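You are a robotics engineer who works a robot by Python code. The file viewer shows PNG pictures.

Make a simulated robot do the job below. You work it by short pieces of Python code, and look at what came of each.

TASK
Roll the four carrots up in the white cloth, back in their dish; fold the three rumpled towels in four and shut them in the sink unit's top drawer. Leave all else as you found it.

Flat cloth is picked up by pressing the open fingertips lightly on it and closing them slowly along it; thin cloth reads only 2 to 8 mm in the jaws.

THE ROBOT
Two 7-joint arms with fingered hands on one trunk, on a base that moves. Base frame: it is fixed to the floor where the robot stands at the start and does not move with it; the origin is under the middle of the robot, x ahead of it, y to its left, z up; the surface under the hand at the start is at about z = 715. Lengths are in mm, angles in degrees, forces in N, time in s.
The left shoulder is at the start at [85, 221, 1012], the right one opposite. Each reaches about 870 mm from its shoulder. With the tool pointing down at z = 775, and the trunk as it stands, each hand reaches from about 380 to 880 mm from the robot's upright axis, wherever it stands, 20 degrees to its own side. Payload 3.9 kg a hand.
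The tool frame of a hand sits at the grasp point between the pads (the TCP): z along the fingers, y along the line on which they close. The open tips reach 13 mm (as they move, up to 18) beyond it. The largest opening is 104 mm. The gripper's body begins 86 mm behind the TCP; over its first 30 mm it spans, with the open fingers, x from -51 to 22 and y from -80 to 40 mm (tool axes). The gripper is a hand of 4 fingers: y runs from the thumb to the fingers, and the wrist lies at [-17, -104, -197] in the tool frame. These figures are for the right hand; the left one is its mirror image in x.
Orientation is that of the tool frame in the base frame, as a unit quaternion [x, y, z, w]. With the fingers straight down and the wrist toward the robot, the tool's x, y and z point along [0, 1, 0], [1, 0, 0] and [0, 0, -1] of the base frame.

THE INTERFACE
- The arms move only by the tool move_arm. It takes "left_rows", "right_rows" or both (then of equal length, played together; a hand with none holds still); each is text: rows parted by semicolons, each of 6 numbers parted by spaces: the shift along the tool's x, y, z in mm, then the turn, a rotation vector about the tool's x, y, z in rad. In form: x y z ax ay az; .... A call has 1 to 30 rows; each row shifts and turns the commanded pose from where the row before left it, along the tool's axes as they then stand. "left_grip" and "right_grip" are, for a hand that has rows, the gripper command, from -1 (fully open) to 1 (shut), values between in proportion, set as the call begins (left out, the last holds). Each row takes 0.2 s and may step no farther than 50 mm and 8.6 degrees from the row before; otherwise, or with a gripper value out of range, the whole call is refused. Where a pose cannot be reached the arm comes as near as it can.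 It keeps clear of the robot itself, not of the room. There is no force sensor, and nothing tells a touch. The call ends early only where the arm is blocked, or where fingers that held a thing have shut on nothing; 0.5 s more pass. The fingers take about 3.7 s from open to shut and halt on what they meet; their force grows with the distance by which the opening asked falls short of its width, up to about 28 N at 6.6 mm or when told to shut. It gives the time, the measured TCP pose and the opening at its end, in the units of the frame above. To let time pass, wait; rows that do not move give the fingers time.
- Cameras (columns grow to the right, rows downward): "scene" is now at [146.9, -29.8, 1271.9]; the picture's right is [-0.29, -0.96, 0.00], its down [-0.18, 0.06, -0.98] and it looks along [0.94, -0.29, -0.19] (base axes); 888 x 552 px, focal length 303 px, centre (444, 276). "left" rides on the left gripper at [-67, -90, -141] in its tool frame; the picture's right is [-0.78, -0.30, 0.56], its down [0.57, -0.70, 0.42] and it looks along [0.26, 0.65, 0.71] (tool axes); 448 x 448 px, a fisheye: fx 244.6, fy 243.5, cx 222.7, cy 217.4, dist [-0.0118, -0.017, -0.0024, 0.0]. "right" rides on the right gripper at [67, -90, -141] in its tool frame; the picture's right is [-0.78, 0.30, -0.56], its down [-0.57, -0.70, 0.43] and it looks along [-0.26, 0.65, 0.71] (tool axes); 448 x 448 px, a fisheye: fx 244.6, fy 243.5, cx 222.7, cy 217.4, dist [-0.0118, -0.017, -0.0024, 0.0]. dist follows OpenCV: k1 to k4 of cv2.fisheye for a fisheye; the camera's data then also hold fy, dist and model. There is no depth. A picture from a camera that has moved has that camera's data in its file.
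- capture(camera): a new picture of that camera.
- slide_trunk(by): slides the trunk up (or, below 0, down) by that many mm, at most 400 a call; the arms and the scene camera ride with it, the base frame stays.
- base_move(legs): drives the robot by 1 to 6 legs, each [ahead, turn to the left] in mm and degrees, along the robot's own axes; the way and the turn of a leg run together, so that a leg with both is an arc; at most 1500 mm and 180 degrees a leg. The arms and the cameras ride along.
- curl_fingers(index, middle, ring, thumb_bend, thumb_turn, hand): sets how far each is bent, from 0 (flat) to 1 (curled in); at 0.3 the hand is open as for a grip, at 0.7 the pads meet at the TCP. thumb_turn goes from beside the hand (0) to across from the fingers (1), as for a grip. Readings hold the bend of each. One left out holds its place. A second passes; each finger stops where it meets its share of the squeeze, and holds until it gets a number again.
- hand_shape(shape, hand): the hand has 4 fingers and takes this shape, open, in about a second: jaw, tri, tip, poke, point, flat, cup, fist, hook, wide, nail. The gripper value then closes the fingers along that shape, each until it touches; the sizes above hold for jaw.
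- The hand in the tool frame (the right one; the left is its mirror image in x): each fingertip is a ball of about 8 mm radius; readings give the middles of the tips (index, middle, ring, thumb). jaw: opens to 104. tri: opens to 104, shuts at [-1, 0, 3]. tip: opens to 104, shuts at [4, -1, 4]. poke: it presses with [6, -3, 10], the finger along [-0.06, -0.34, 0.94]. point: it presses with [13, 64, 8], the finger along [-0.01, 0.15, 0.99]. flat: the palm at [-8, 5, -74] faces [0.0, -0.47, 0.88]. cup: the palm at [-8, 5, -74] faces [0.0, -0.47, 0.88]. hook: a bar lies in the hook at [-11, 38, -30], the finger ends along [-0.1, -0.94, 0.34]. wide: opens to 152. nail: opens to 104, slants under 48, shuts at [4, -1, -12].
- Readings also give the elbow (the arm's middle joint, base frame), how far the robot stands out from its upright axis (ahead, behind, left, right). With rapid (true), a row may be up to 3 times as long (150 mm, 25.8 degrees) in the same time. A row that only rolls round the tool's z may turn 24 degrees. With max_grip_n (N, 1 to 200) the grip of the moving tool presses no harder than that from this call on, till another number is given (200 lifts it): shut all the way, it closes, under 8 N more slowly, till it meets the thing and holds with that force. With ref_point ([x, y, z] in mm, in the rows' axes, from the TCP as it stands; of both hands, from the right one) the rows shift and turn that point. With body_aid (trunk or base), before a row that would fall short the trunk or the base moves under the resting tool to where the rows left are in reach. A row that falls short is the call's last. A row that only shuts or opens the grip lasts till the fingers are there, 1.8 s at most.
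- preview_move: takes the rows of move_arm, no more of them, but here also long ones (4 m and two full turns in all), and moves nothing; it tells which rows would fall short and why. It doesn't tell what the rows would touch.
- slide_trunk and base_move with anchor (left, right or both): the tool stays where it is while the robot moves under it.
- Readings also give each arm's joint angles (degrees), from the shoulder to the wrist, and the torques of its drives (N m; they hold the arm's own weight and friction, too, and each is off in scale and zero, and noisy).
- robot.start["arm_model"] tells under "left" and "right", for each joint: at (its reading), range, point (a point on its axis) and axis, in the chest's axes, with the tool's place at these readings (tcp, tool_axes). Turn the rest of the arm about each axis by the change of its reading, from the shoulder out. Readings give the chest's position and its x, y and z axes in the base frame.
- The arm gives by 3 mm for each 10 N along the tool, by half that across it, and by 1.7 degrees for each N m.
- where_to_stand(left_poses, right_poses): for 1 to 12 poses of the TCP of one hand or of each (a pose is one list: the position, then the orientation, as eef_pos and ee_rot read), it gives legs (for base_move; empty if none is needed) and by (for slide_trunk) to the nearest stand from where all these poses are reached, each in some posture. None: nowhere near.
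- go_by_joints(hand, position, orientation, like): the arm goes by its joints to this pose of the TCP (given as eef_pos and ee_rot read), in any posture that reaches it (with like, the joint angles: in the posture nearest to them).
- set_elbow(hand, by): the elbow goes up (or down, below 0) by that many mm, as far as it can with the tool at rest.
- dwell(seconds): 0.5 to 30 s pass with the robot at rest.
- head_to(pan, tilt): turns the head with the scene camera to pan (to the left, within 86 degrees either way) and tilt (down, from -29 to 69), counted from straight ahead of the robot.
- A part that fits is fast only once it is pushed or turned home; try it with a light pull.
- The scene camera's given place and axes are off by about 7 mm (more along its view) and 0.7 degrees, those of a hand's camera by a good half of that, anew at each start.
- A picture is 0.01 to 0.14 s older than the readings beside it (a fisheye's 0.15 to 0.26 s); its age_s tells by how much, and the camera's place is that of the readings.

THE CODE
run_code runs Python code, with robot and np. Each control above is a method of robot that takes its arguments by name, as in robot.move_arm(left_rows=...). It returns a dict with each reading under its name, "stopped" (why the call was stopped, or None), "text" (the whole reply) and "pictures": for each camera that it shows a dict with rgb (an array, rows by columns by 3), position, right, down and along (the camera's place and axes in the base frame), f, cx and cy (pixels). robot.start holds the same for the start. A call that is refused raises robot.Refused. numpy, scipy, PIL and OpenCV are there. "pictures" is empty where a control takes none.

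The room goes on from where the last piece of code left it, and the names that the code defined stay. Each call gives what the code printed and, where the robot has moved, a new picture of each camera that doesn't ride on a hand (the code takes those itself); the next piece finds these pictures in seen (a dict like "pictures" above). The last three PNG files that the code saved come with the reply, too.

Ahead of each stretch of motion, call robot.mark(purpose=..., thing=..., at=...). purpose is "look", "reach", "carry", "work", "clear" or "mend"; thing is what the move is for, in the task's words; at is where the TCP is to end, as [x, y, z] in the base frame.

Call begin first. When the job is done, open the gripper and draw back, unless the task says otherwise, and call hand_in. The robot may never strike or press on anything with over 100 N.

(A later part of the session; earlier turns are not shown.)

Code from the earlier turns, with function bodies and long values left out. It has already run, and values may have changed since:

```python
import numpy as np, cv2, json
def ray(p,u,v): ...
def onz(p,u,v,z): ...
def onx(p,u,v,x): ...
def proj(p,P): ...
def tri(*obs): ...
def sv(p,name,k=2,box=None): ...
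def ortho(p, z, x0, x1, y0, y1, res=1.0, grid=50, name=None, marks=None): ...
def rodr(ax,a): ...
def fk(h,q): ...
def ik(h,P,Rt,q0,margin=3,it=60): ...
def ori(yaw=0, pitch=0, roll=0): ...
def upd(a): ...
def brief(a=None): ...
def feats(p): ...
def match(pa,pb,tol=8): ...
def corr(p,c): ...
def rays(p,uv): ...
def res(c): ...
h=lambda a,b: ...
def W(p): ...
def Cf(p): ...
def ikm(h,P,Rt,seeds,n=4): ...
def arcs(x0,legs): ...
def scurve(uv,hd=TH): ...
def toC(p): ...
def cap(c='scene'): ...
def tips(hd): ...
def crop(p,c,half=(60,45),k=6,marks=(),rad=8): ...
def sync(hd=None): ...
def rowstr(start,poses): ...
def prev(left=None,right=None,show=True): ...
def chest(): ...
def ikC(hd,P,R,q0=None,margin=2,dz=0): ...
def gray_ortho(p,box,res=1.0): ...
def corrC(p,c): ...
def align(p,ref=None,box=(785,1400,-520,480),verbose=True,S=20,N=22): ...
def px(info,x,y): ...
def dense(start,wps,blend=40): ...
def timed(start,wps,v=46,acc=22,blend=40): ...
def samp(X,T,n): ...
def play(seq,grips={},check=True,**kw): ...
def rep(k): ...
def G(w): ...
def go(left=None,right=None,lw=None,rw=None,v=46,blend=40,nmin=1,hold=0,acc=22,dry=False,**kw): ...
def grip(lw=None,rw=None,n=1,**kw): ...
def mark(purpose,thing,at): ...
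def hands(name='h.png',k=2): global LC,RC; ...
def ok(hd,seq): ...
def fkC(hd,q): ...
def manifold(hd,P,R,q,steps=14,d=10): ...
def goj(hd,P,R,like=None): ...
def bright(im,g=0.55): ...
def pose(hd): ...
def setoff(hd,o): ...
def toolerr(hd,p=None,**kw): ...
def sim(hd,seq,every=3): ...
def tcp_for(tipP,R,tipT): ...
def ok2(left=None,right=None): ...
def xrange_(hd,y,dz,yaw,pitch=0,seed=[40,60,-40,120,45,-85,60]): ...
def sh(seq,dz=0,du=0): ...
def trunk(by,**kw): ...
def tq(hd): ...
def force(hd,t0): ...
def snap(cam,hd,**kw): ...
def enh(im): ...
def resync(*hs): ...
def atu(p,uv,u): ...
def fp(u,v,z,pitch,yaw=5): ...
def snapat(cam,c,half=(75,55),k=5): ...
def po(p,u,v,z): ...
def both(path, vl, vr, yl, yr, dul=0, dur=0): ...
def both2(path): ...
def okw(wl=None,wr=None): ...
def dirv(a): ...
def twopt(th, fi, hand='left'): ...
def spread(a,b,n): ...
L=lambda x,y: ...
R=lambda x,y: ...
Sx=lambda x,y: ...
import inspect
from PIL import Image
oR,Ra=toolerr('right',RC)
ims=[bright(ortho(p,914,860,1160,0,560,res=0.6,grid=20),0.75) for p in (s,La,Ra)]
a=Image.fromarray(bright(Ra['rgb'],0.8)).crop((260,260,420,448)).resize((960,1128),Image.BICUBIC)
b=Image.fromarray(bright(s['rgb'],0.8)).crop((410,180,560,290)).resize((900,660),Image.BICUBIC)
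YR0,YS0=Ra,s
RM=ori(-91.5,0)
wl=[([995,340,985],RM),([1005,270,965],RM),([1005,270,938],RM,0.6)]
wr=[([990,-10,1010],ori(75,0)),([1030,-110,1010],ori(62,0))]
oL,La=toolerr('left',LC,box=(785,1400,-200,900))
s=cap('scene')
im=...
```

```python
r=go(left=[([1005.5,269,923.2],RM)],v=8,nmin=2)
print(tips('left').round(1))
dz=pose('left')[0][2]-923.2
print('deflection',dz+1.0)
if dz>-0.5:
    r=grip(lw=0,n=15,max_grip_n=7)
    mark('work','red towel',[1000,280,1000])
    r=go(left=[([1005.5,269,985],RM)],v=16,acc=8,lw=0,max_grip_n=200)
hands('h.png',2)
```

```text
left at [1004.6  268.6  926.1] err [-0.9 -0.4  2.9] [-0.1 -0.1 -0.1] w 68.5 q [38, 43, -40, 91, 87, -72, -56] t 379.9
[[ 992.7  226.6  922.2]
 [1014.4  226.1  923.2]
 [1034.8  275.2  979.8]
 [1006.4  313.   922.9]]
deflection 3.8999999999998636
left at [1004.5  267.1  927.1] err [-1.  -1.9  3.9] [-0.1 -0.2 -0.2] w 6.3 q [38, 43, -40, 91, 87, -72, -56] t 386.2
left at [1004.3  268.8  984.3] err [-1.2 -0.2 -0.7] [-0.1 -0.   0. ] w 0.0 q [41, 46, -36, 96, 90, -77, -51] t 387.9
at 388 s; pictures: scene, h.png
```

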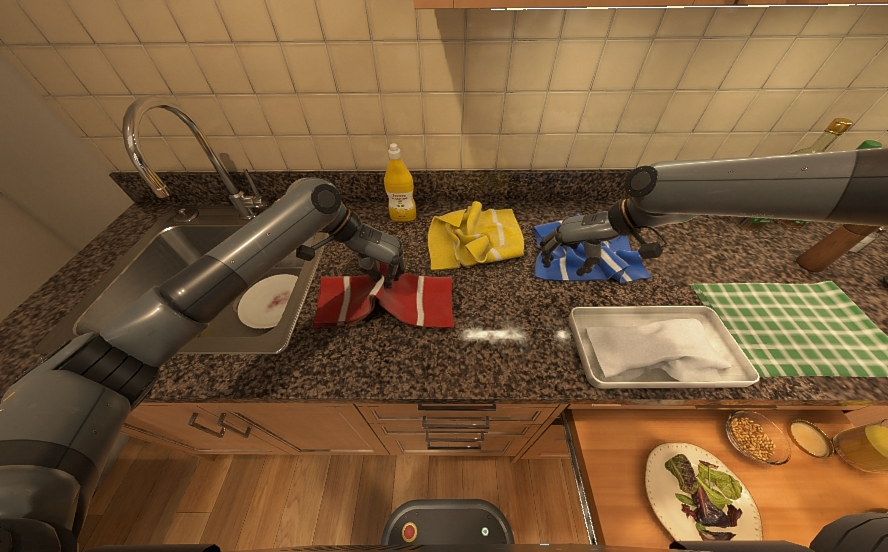

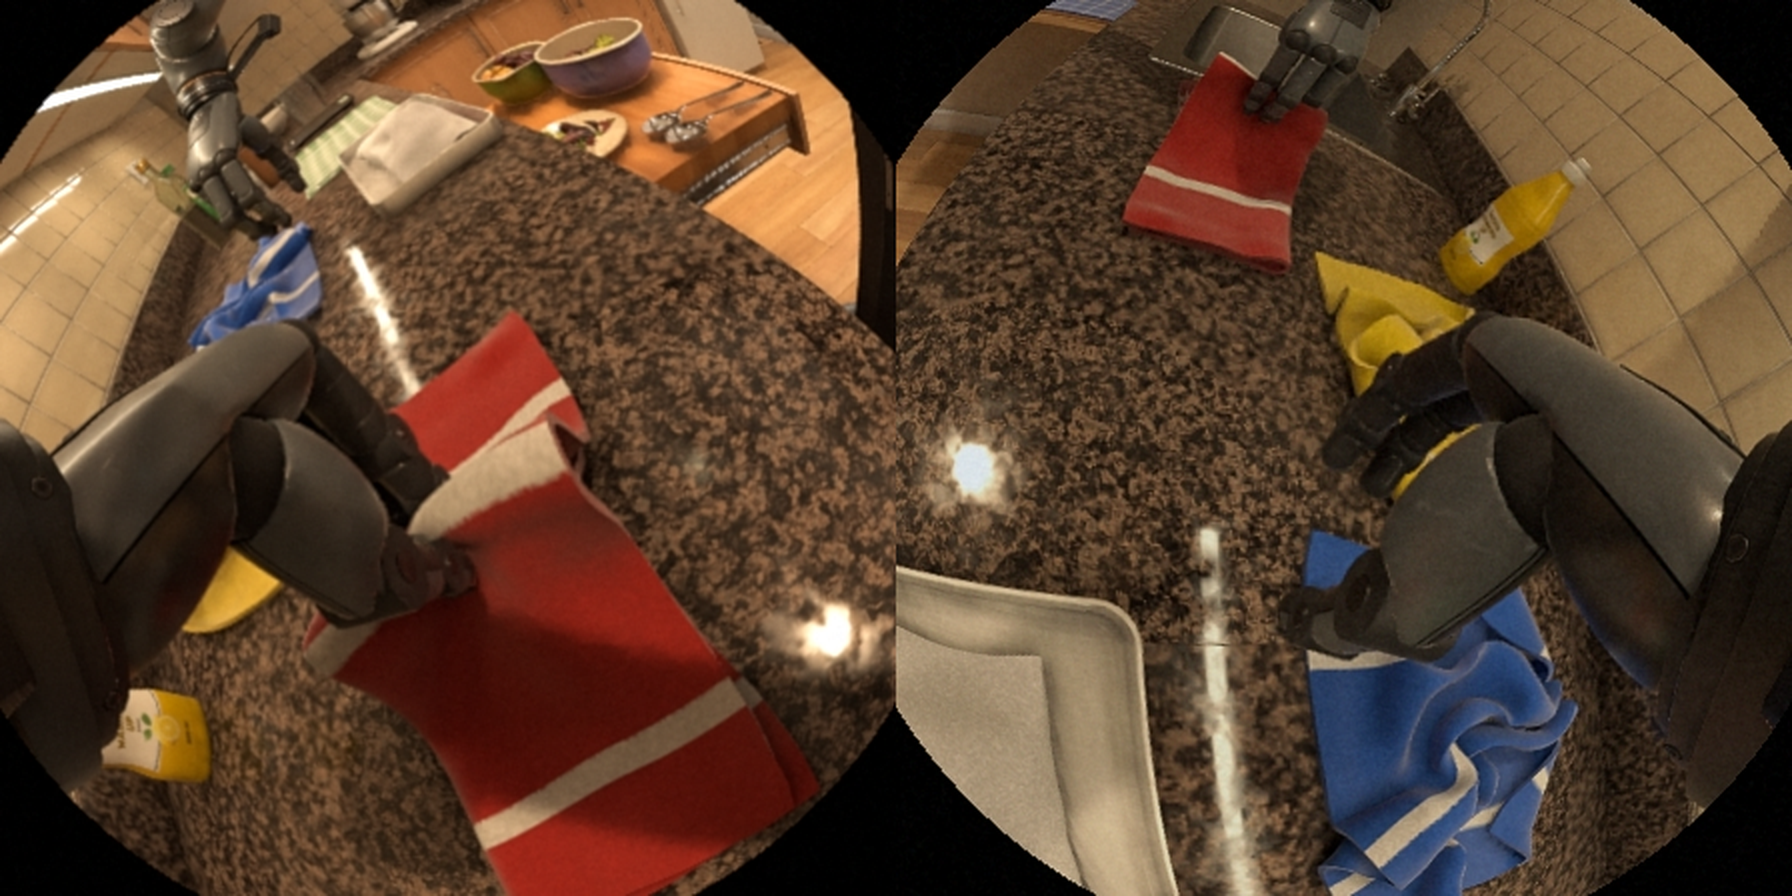

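```python
mark('work','red towel',[862,505,1135])
wl=[([1005,272,1120],ori(-91.5,-4),0.7),([950,360,1150],ori(-91,-20),0.7),([862,505,1138],ori(-90.5,-40),0.6)]
rest=[([861,503,1112],ori(-90.5,-45)),([860,418,1070],ori(-90.5,-45)),([860,320,988],ori(-90.5,-34)),([860,286,956],ori(-90.5,-30))]
print(okw(wl+rest))
seq=go(left=wl,dry=True,blend=70,acc=12)
sim('left',seq['left'],4)
```

```text
OK
16 rows: ['every row is in reach', 'left fingertips at the last pose, as now bent (base frame): [[907.0, 417.0, 1136.0], [925.0, 415.0, 1134.0], [939.0, 375.0, 1192.0], [916.0, 431.0, 1149.0]]']
left [1005.  269.  993.] [ 41  47 -36  97  90 -78 -50] 0.1 elb [ 724.  536. 1165.]
left [1002.  276. 1104.] [ 50  51 -32 102  95 -88 -40] 0.0 elb [ 744.  543. 1211.]
left [ 945.  368. 1147.] [ 49  66 -28 115  98 -99 -35] 0.0 elb [ 705.  592. 1254.]
left [ 890.  459. 1142.] [  38   82  -22  126   98 -100  -39] 0.0 elb [ 635.  633. 1289.]
left [ 862.  505. 1138.] [ 28  93 -17 131  98 -97 -43] 0.4 elb [ 591.  644. 1325.]
at 388 s; pictures: scene
```

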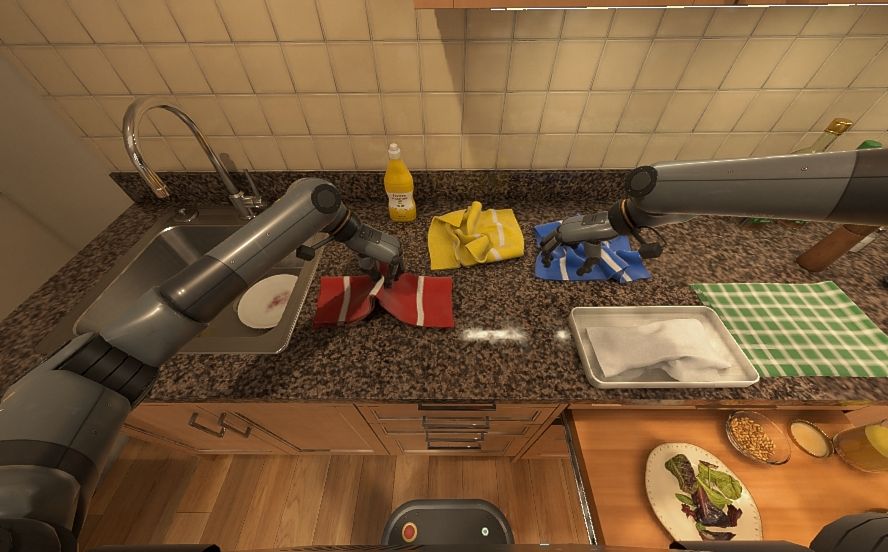

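```python
r=go(left=wl,blend=70,acc=12)
hands('h.png',2)
s=cap('scene')
im,info=crop(s,np.array([862,505,1020.]),(110,90),5); Image.fromarray(bright(im,0.75)).save('c.png')
```

```text
left at [ 861.5  505.1 1136.5] err [-0.5  0.1 -1.5] [ 0.1 -0.1 -0.1] w 0.0 q [28, 94, -18, 131, 98, -95, -43] t 391.6
at 394 s; pictures: scene, h.png, c.png
```

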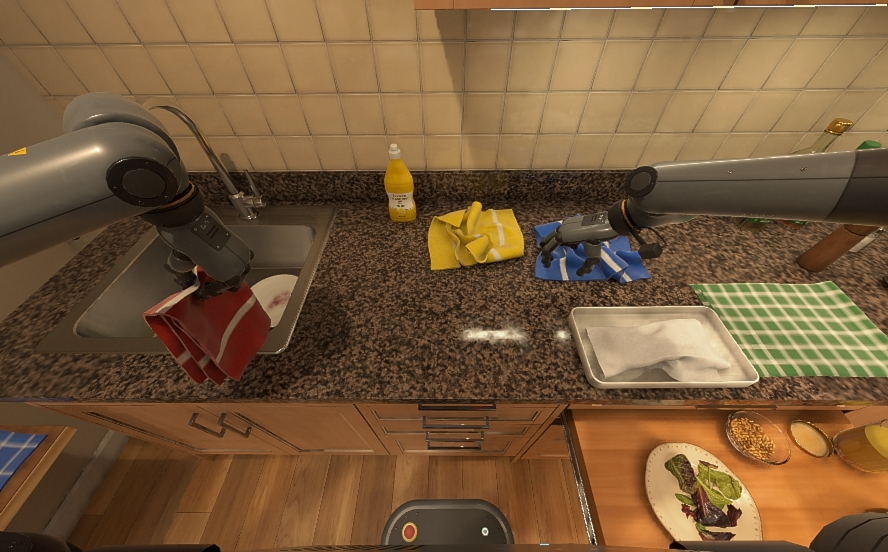

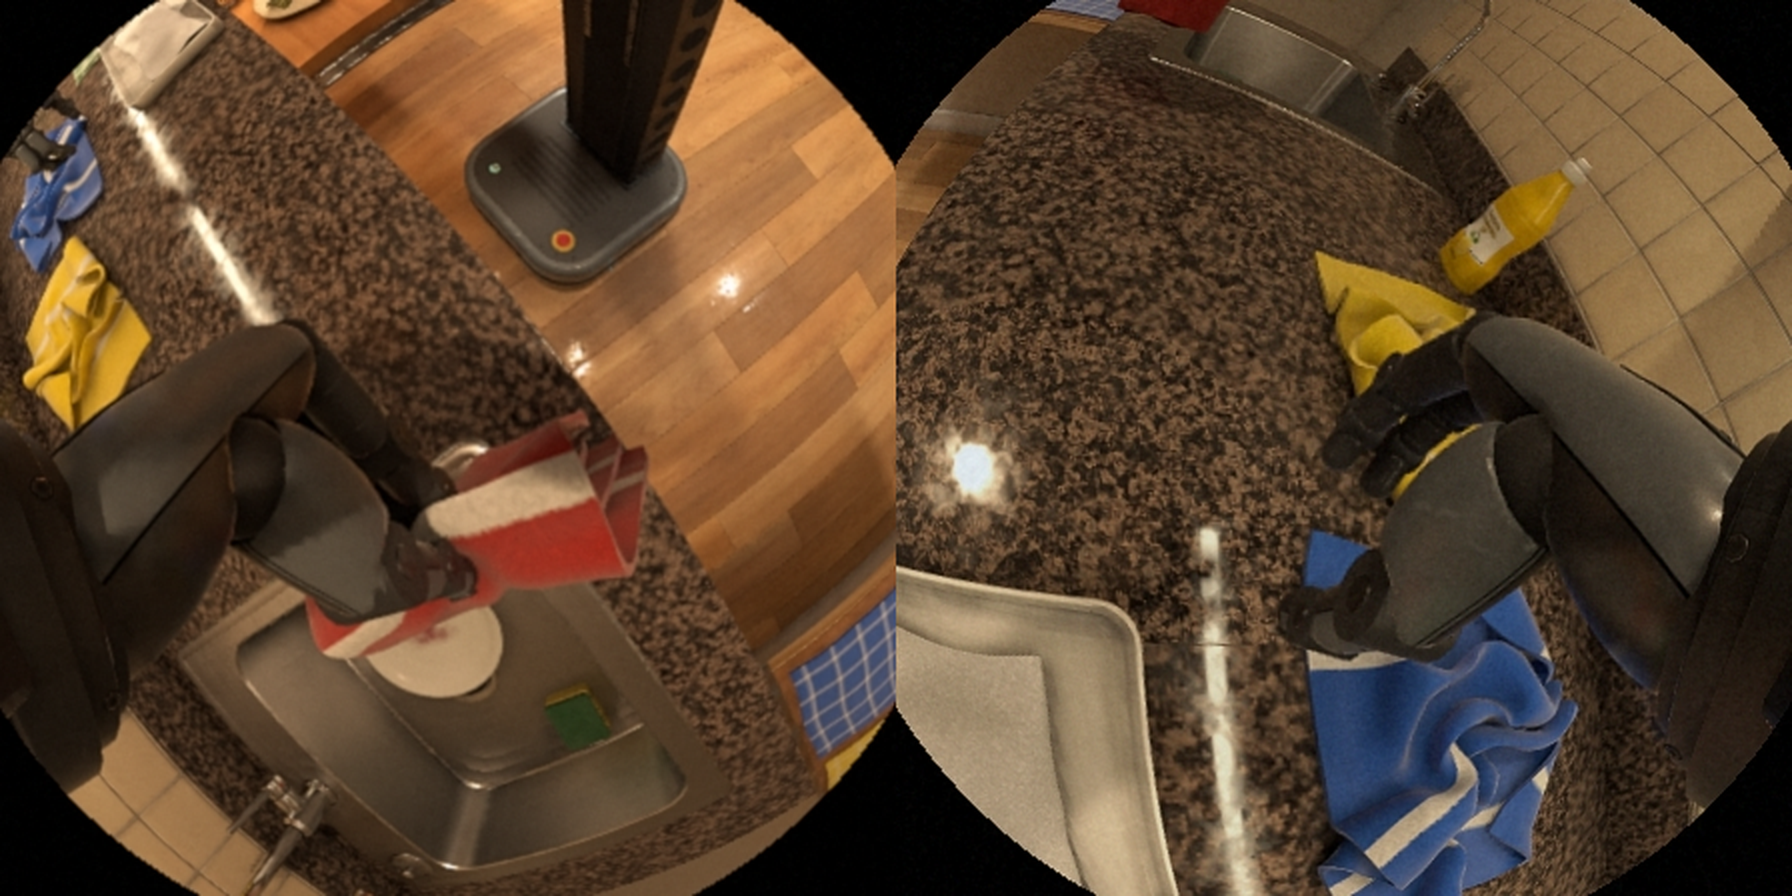

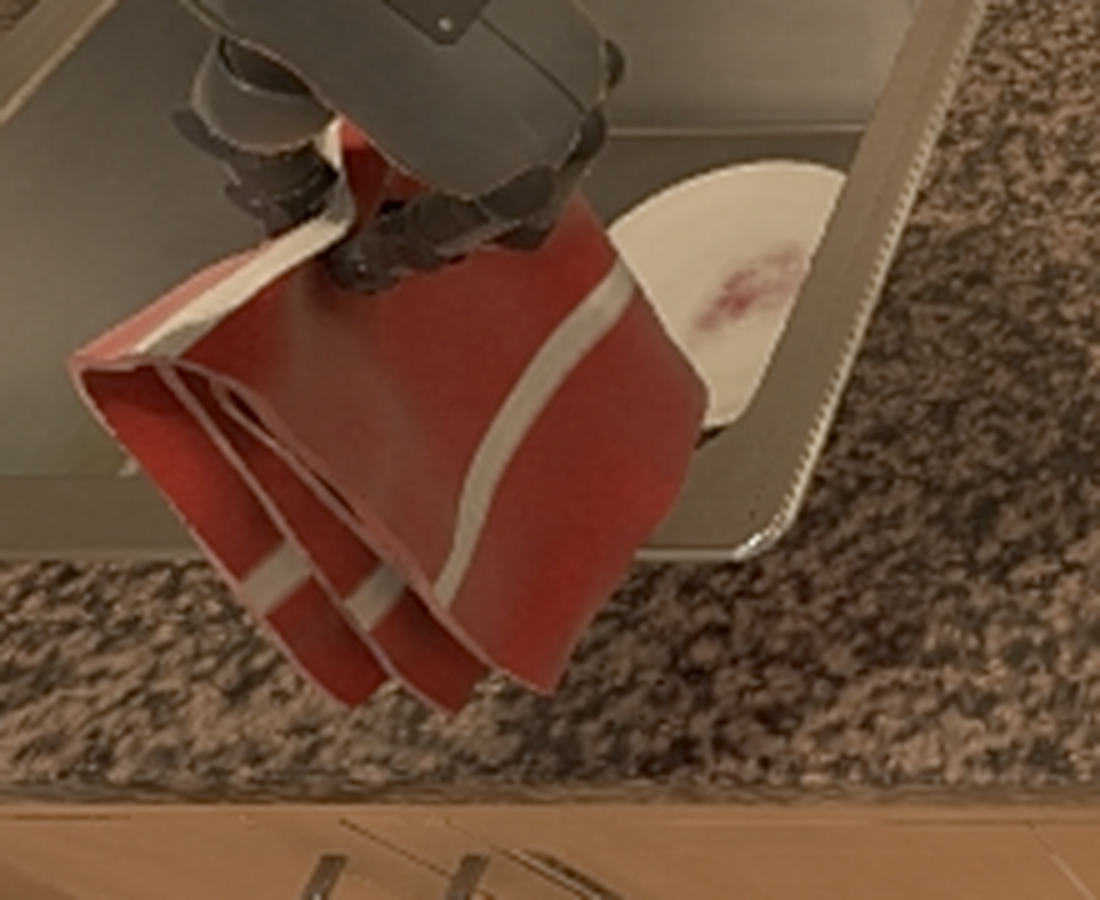

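```python
for q in [(355,710),(455,715),(555,695),(705,390),(75,362)]:
    o,d=ray(s,*px(info,*q))
    print(q,[ (o+d*(u-o[0])/d[0]).round() for u in (785,795,805,930)])
oL,La=toolerr('left',LC,box=(785,1400,-200,900))
def hl(x,y): return (x/2-.5,y/2-.5)
print(tri((s,*px(info,555,695)),(La,*hl(583,411))), tri((s,*px(info,355,710)),(La,*hl(643,448))), tri((s,*px(info,75,362)),(La,*hl(630,572))))
```

```text
(355, 710) [array([785., 559., 981.]), array([795., 581., 955.]), array([805., 603., 929.]), array([930., 874., 604.])]
(455, 715) [array([785., 527., 977.]), array([795., 547., 951.]), array([805., 567., 925.]), array([930., 818., 597.])]
(555, 695) [array([785., 483., 995.]), array([795., 501., 970.]), array([805., 519., 944.]), array([930., 741., 628.])]
(705, 390) [array([ 785.,  348., 1183.]), array([ 795.,  359., 1167.]), array([ 805.,  370., 1151.]), array([930., 506., 955.])]
(75, 362) [array([ 785.,  491., 1195.]), array([ 795.,  510., 1180.]), array([ 805.,  528., 1165.]), array([930., 755., 976.])]
n 144 med 0.11 c [-0.    0.71 -0.44 -5.5   2.58 -0.72]
left camera says TCP shift [-7.4  2.1 -1.5] OFF [-8.5  3.8 -2.7]
(array([799. , 512.6, 955. ]), [2.2, 2.2]) (array([780.4, 552.6, 990.7]), [1.4, 1.4]) (array([ 816.3,  551.8, 1146.1]), [1.7, 1.7])
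at 394 s; pictures: none, as the robot has not moved
```

```python
mark('work','red towel',[863,286,956])
rest=[([863,496,1108],ori(-90.5,-45),0.6),([863,418,1068],ori(-90.5,-45),0.6),([863,318,988],ori(-90.5,-34),0.6),([863,282,956],ori(-90.5,-30),0.5)]
r=go(left=rest,blend=40,acc=10)
hands('h.png',2)
s=cap('scene')
im,info=crop(s,np.array([862,385,920.]),(100,70),6); Image.fromarray(bright(im,0.75)).save('c.png')
```

```text
left at [862.5 281.9 955.3] err [-0.5 -0.1 -0.7] [ 0.1 -0.3 -0. ] w 0.0 q [36, 53, -53, 128, 63, -90, -20] t 396.7
at 397 s; pictures: scene, h.png, c.png
```

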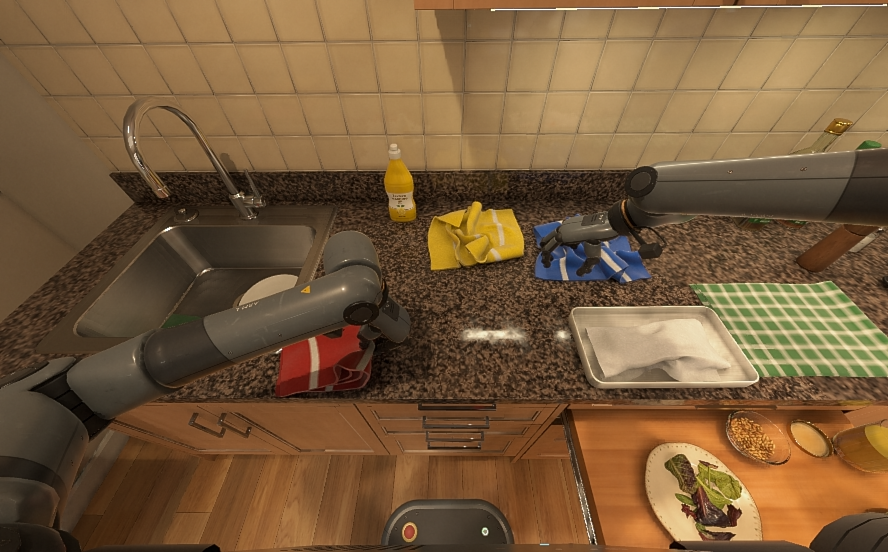

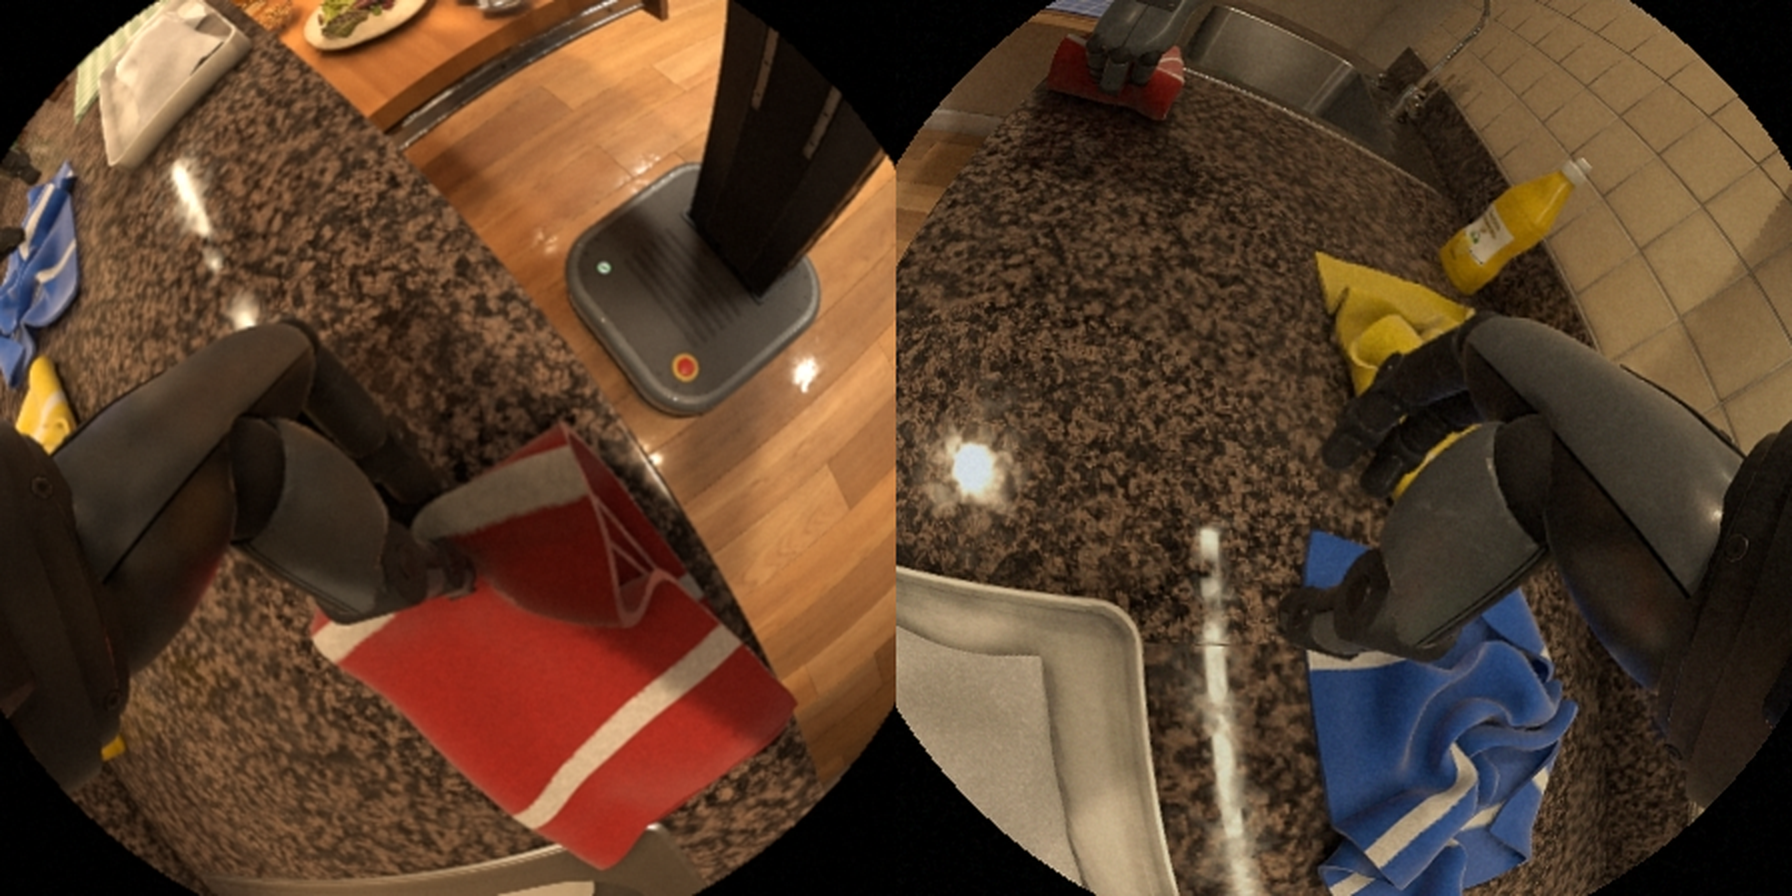

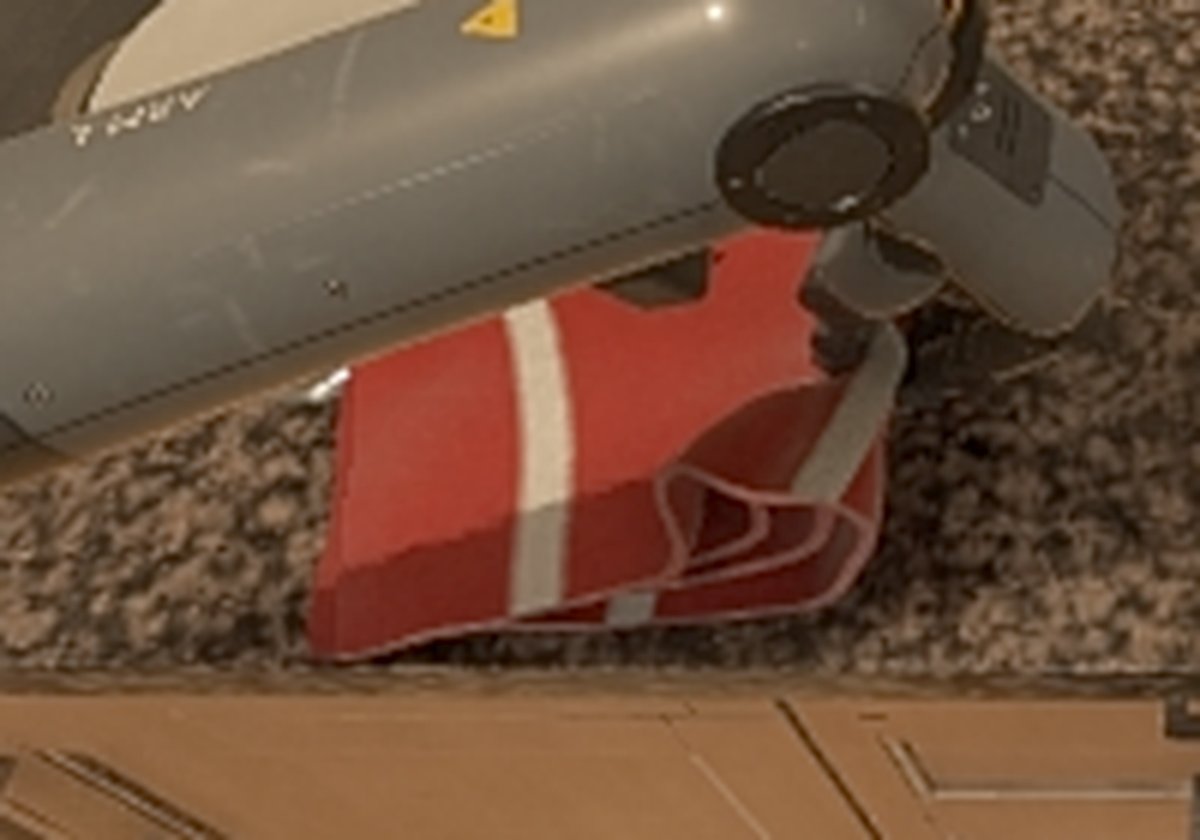

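```python
mark('clear','red towel',[880,215,1000])
r=go(left=[([863,268,955],ori(-90.5,-30))],lw=45,nmin=6)
r=go(left=[([863,232,962],ori(-90.5,-27),0.5),([885,205,1005],ori(-90,-12))],lw=48,blend=20,acc=12)
hands('h.png',2)
s=cap('scene')
im,info=crop(s,np.array([862,365,920.]),(100,70),6); Image.fromarray(bright(im,0.75)).save('c.png')
```

```text
left at [862.4 268.1 954. ] err [-0.6  0.1 -1. ] [-0.1 -0.  -0.1] w 45.6 q [37, 51, -54, 127, 62, -90, -18] t 398.3
left at [ 883.6  204.5 1004.6] err [-1.4 -0.5 -0.4] [-0.2  0.2 -0.2] w 47.0 q [37, 47, -43, 125, 72, -83, -21] t 400.0
at 400 s; pictures: scene, h.png, c.png
```

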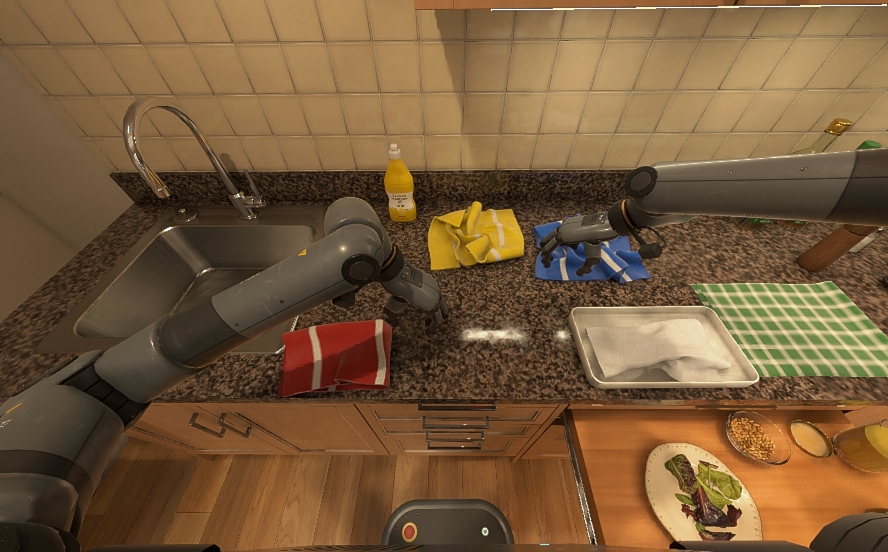

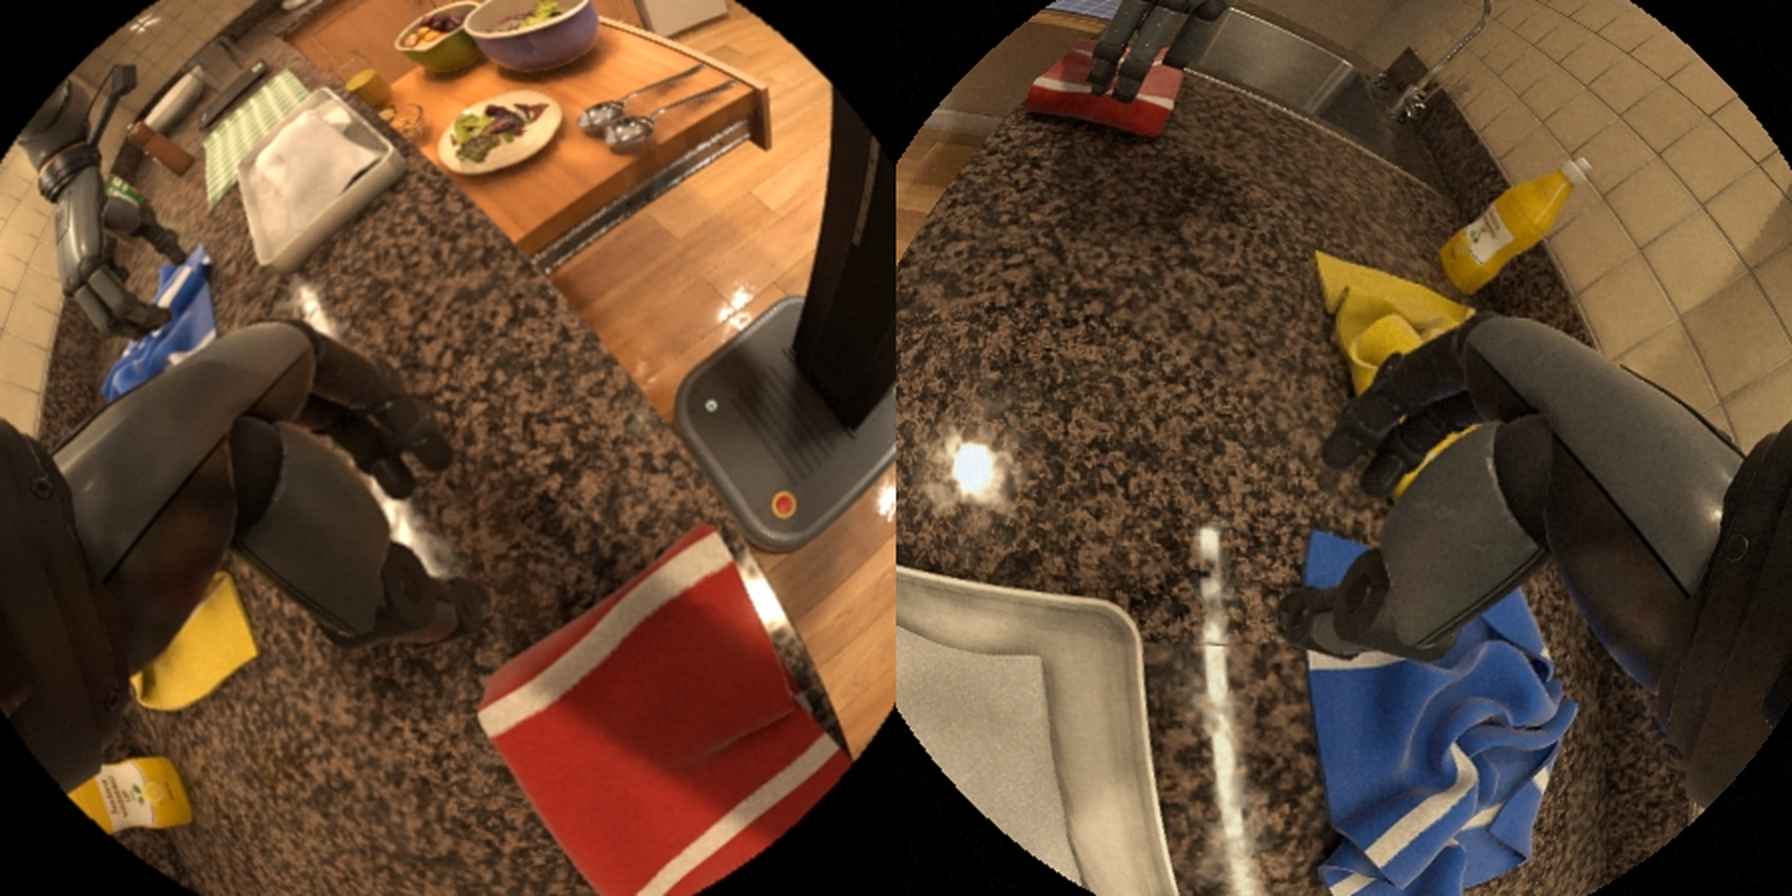

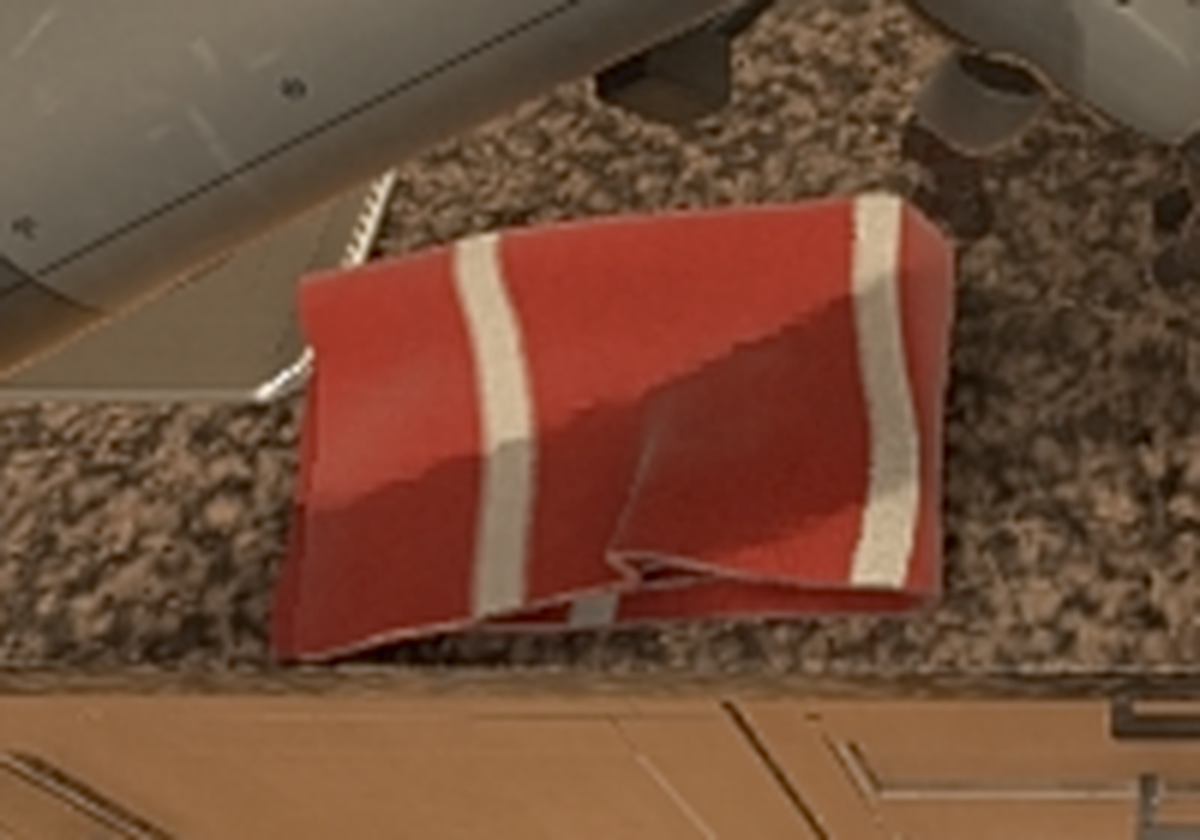

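```python
oL,La=toolerr('left',LC,box=(785,1400,-200,900))
ims=[bright(ortho(p,922,760,980,200,520,res=0.5,grid=20),0.75) for p in (s,La)]
Image.fromarray(np.hstack(ims)).save('o.png')
# denoised scene picture of yellow
ps=[cap('scene') for i in range(6)]
sa=dict(ps[0]); sa['rgb']=np.mean([p['rgb'].astype(float) for p in ps],0).round().astype(np.uint8)
im,infoS=crop(sa,np.array([1225,55,925.]),(60,45),12); Image.fromarray(bright(im,0.9)).save('c.png')
```

```text
n 114 med 0.12 c [ 0.03  0.81 -0.11 -5.34  4.44 -0.93]
left camera says TCP shift [-7.7  4.4 -1.9] OFF [-8.5  3.8 -2.7]
at 400 s; pictures: o.png, c.png
```

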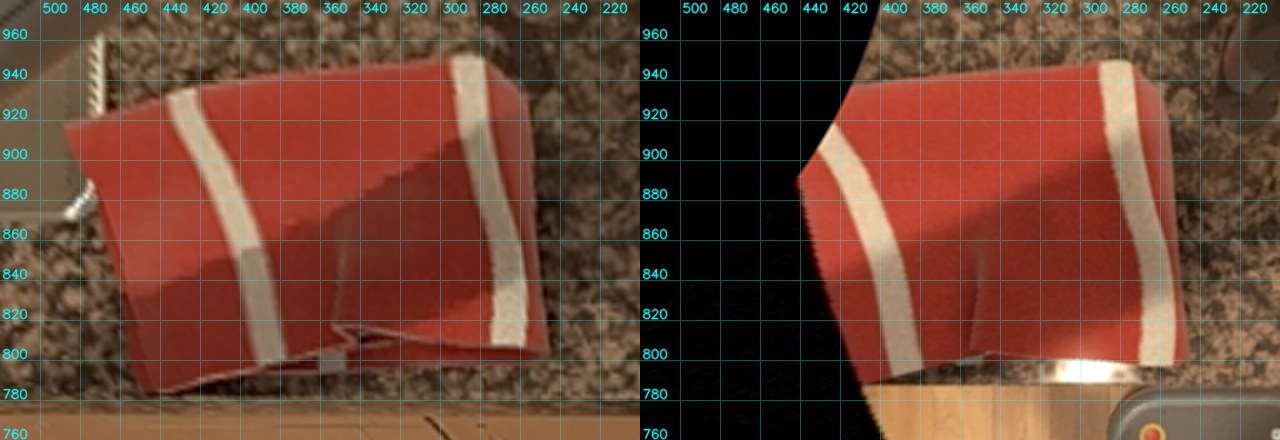

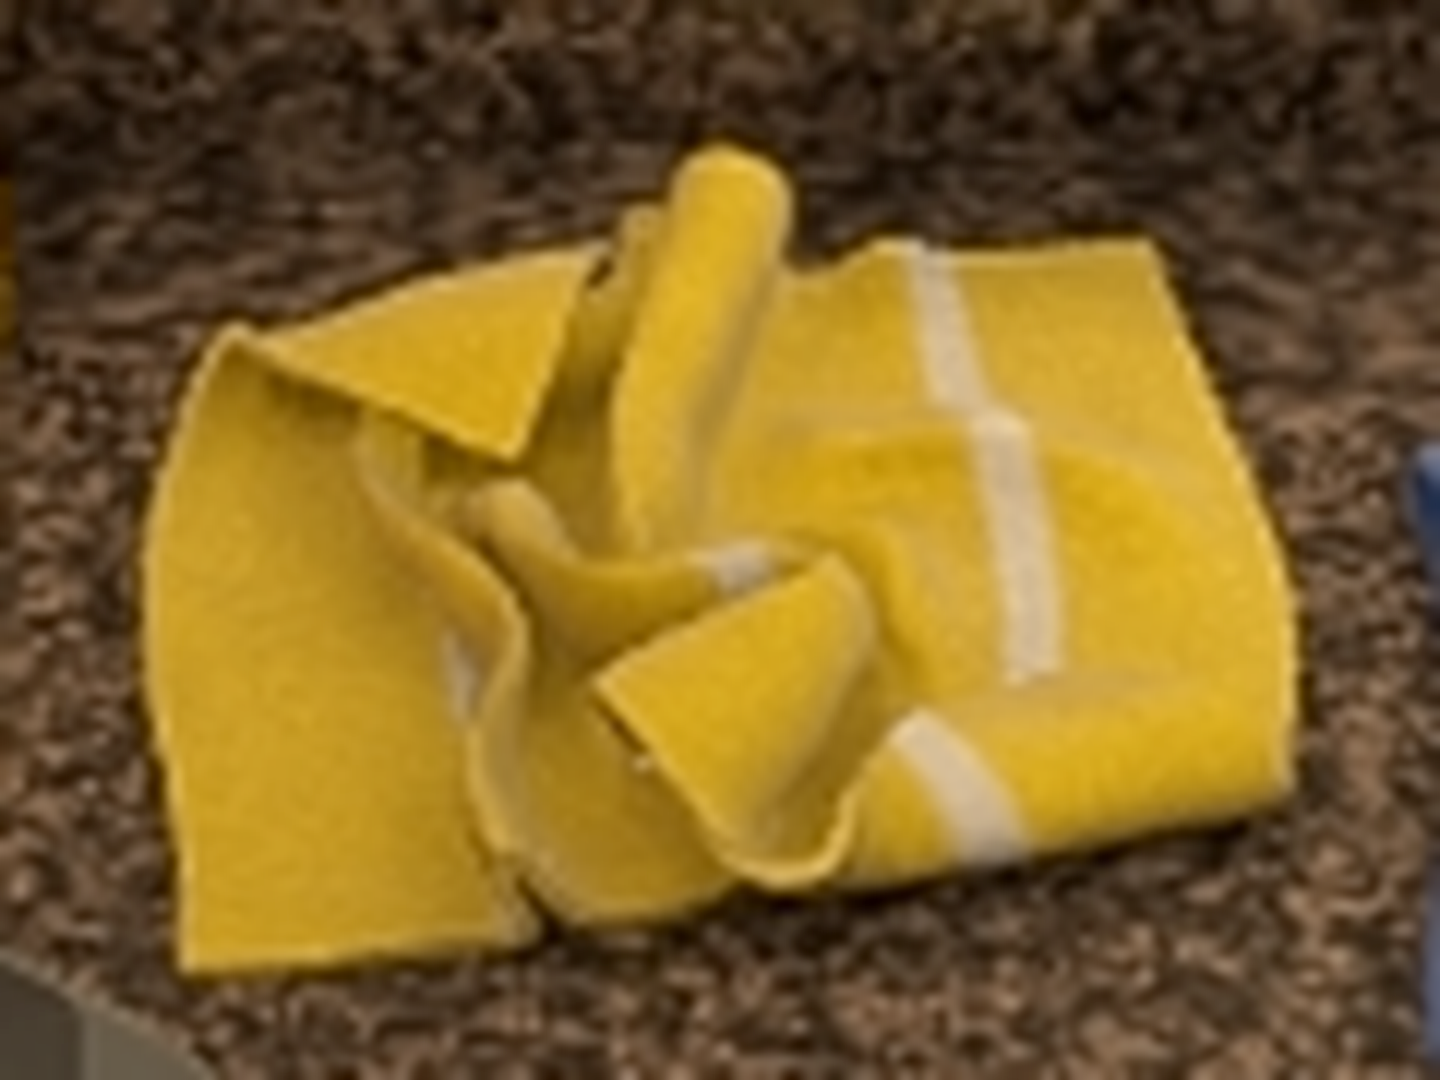

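```python
def strch(im,ch=0,lo=None,hi=None):
    g=im[...,:2].astype(float).mean(-1); m=(im[...,0]>90)&(im[...,2].astype(float)<0.6*im[...,0])
    lo=lo or np.percentile(g[m],8); hi=hi or np.percentile(g[m],99.5)
    return np.clip((g-lo)/(hi-lo)*255,0,255).astype(np.uint8)
a=np.array(Image.fromarray(YR0['rgb']).crop((275,330,385,448)).resize((880,944),Image.BICUBIC))
b=np.array(Image.fromarray(sa['rgb']).crop((470,200,530,270)).resize((809,944),Image.BICUBIC))
def sat(im):
    f=im.astype(float); q=f[...,2]/(f[...,0]+1); return np.clip((q-0.0)/0.5*255,0,255).astype(np.uint8)
Image.fromarray(np.vstack([np.hstack([strch(a),strch(b)]),np.hstack([sat(a),sat(b)])])).save('c.png')
```

```text
at 400 s; pictures: c.png
```

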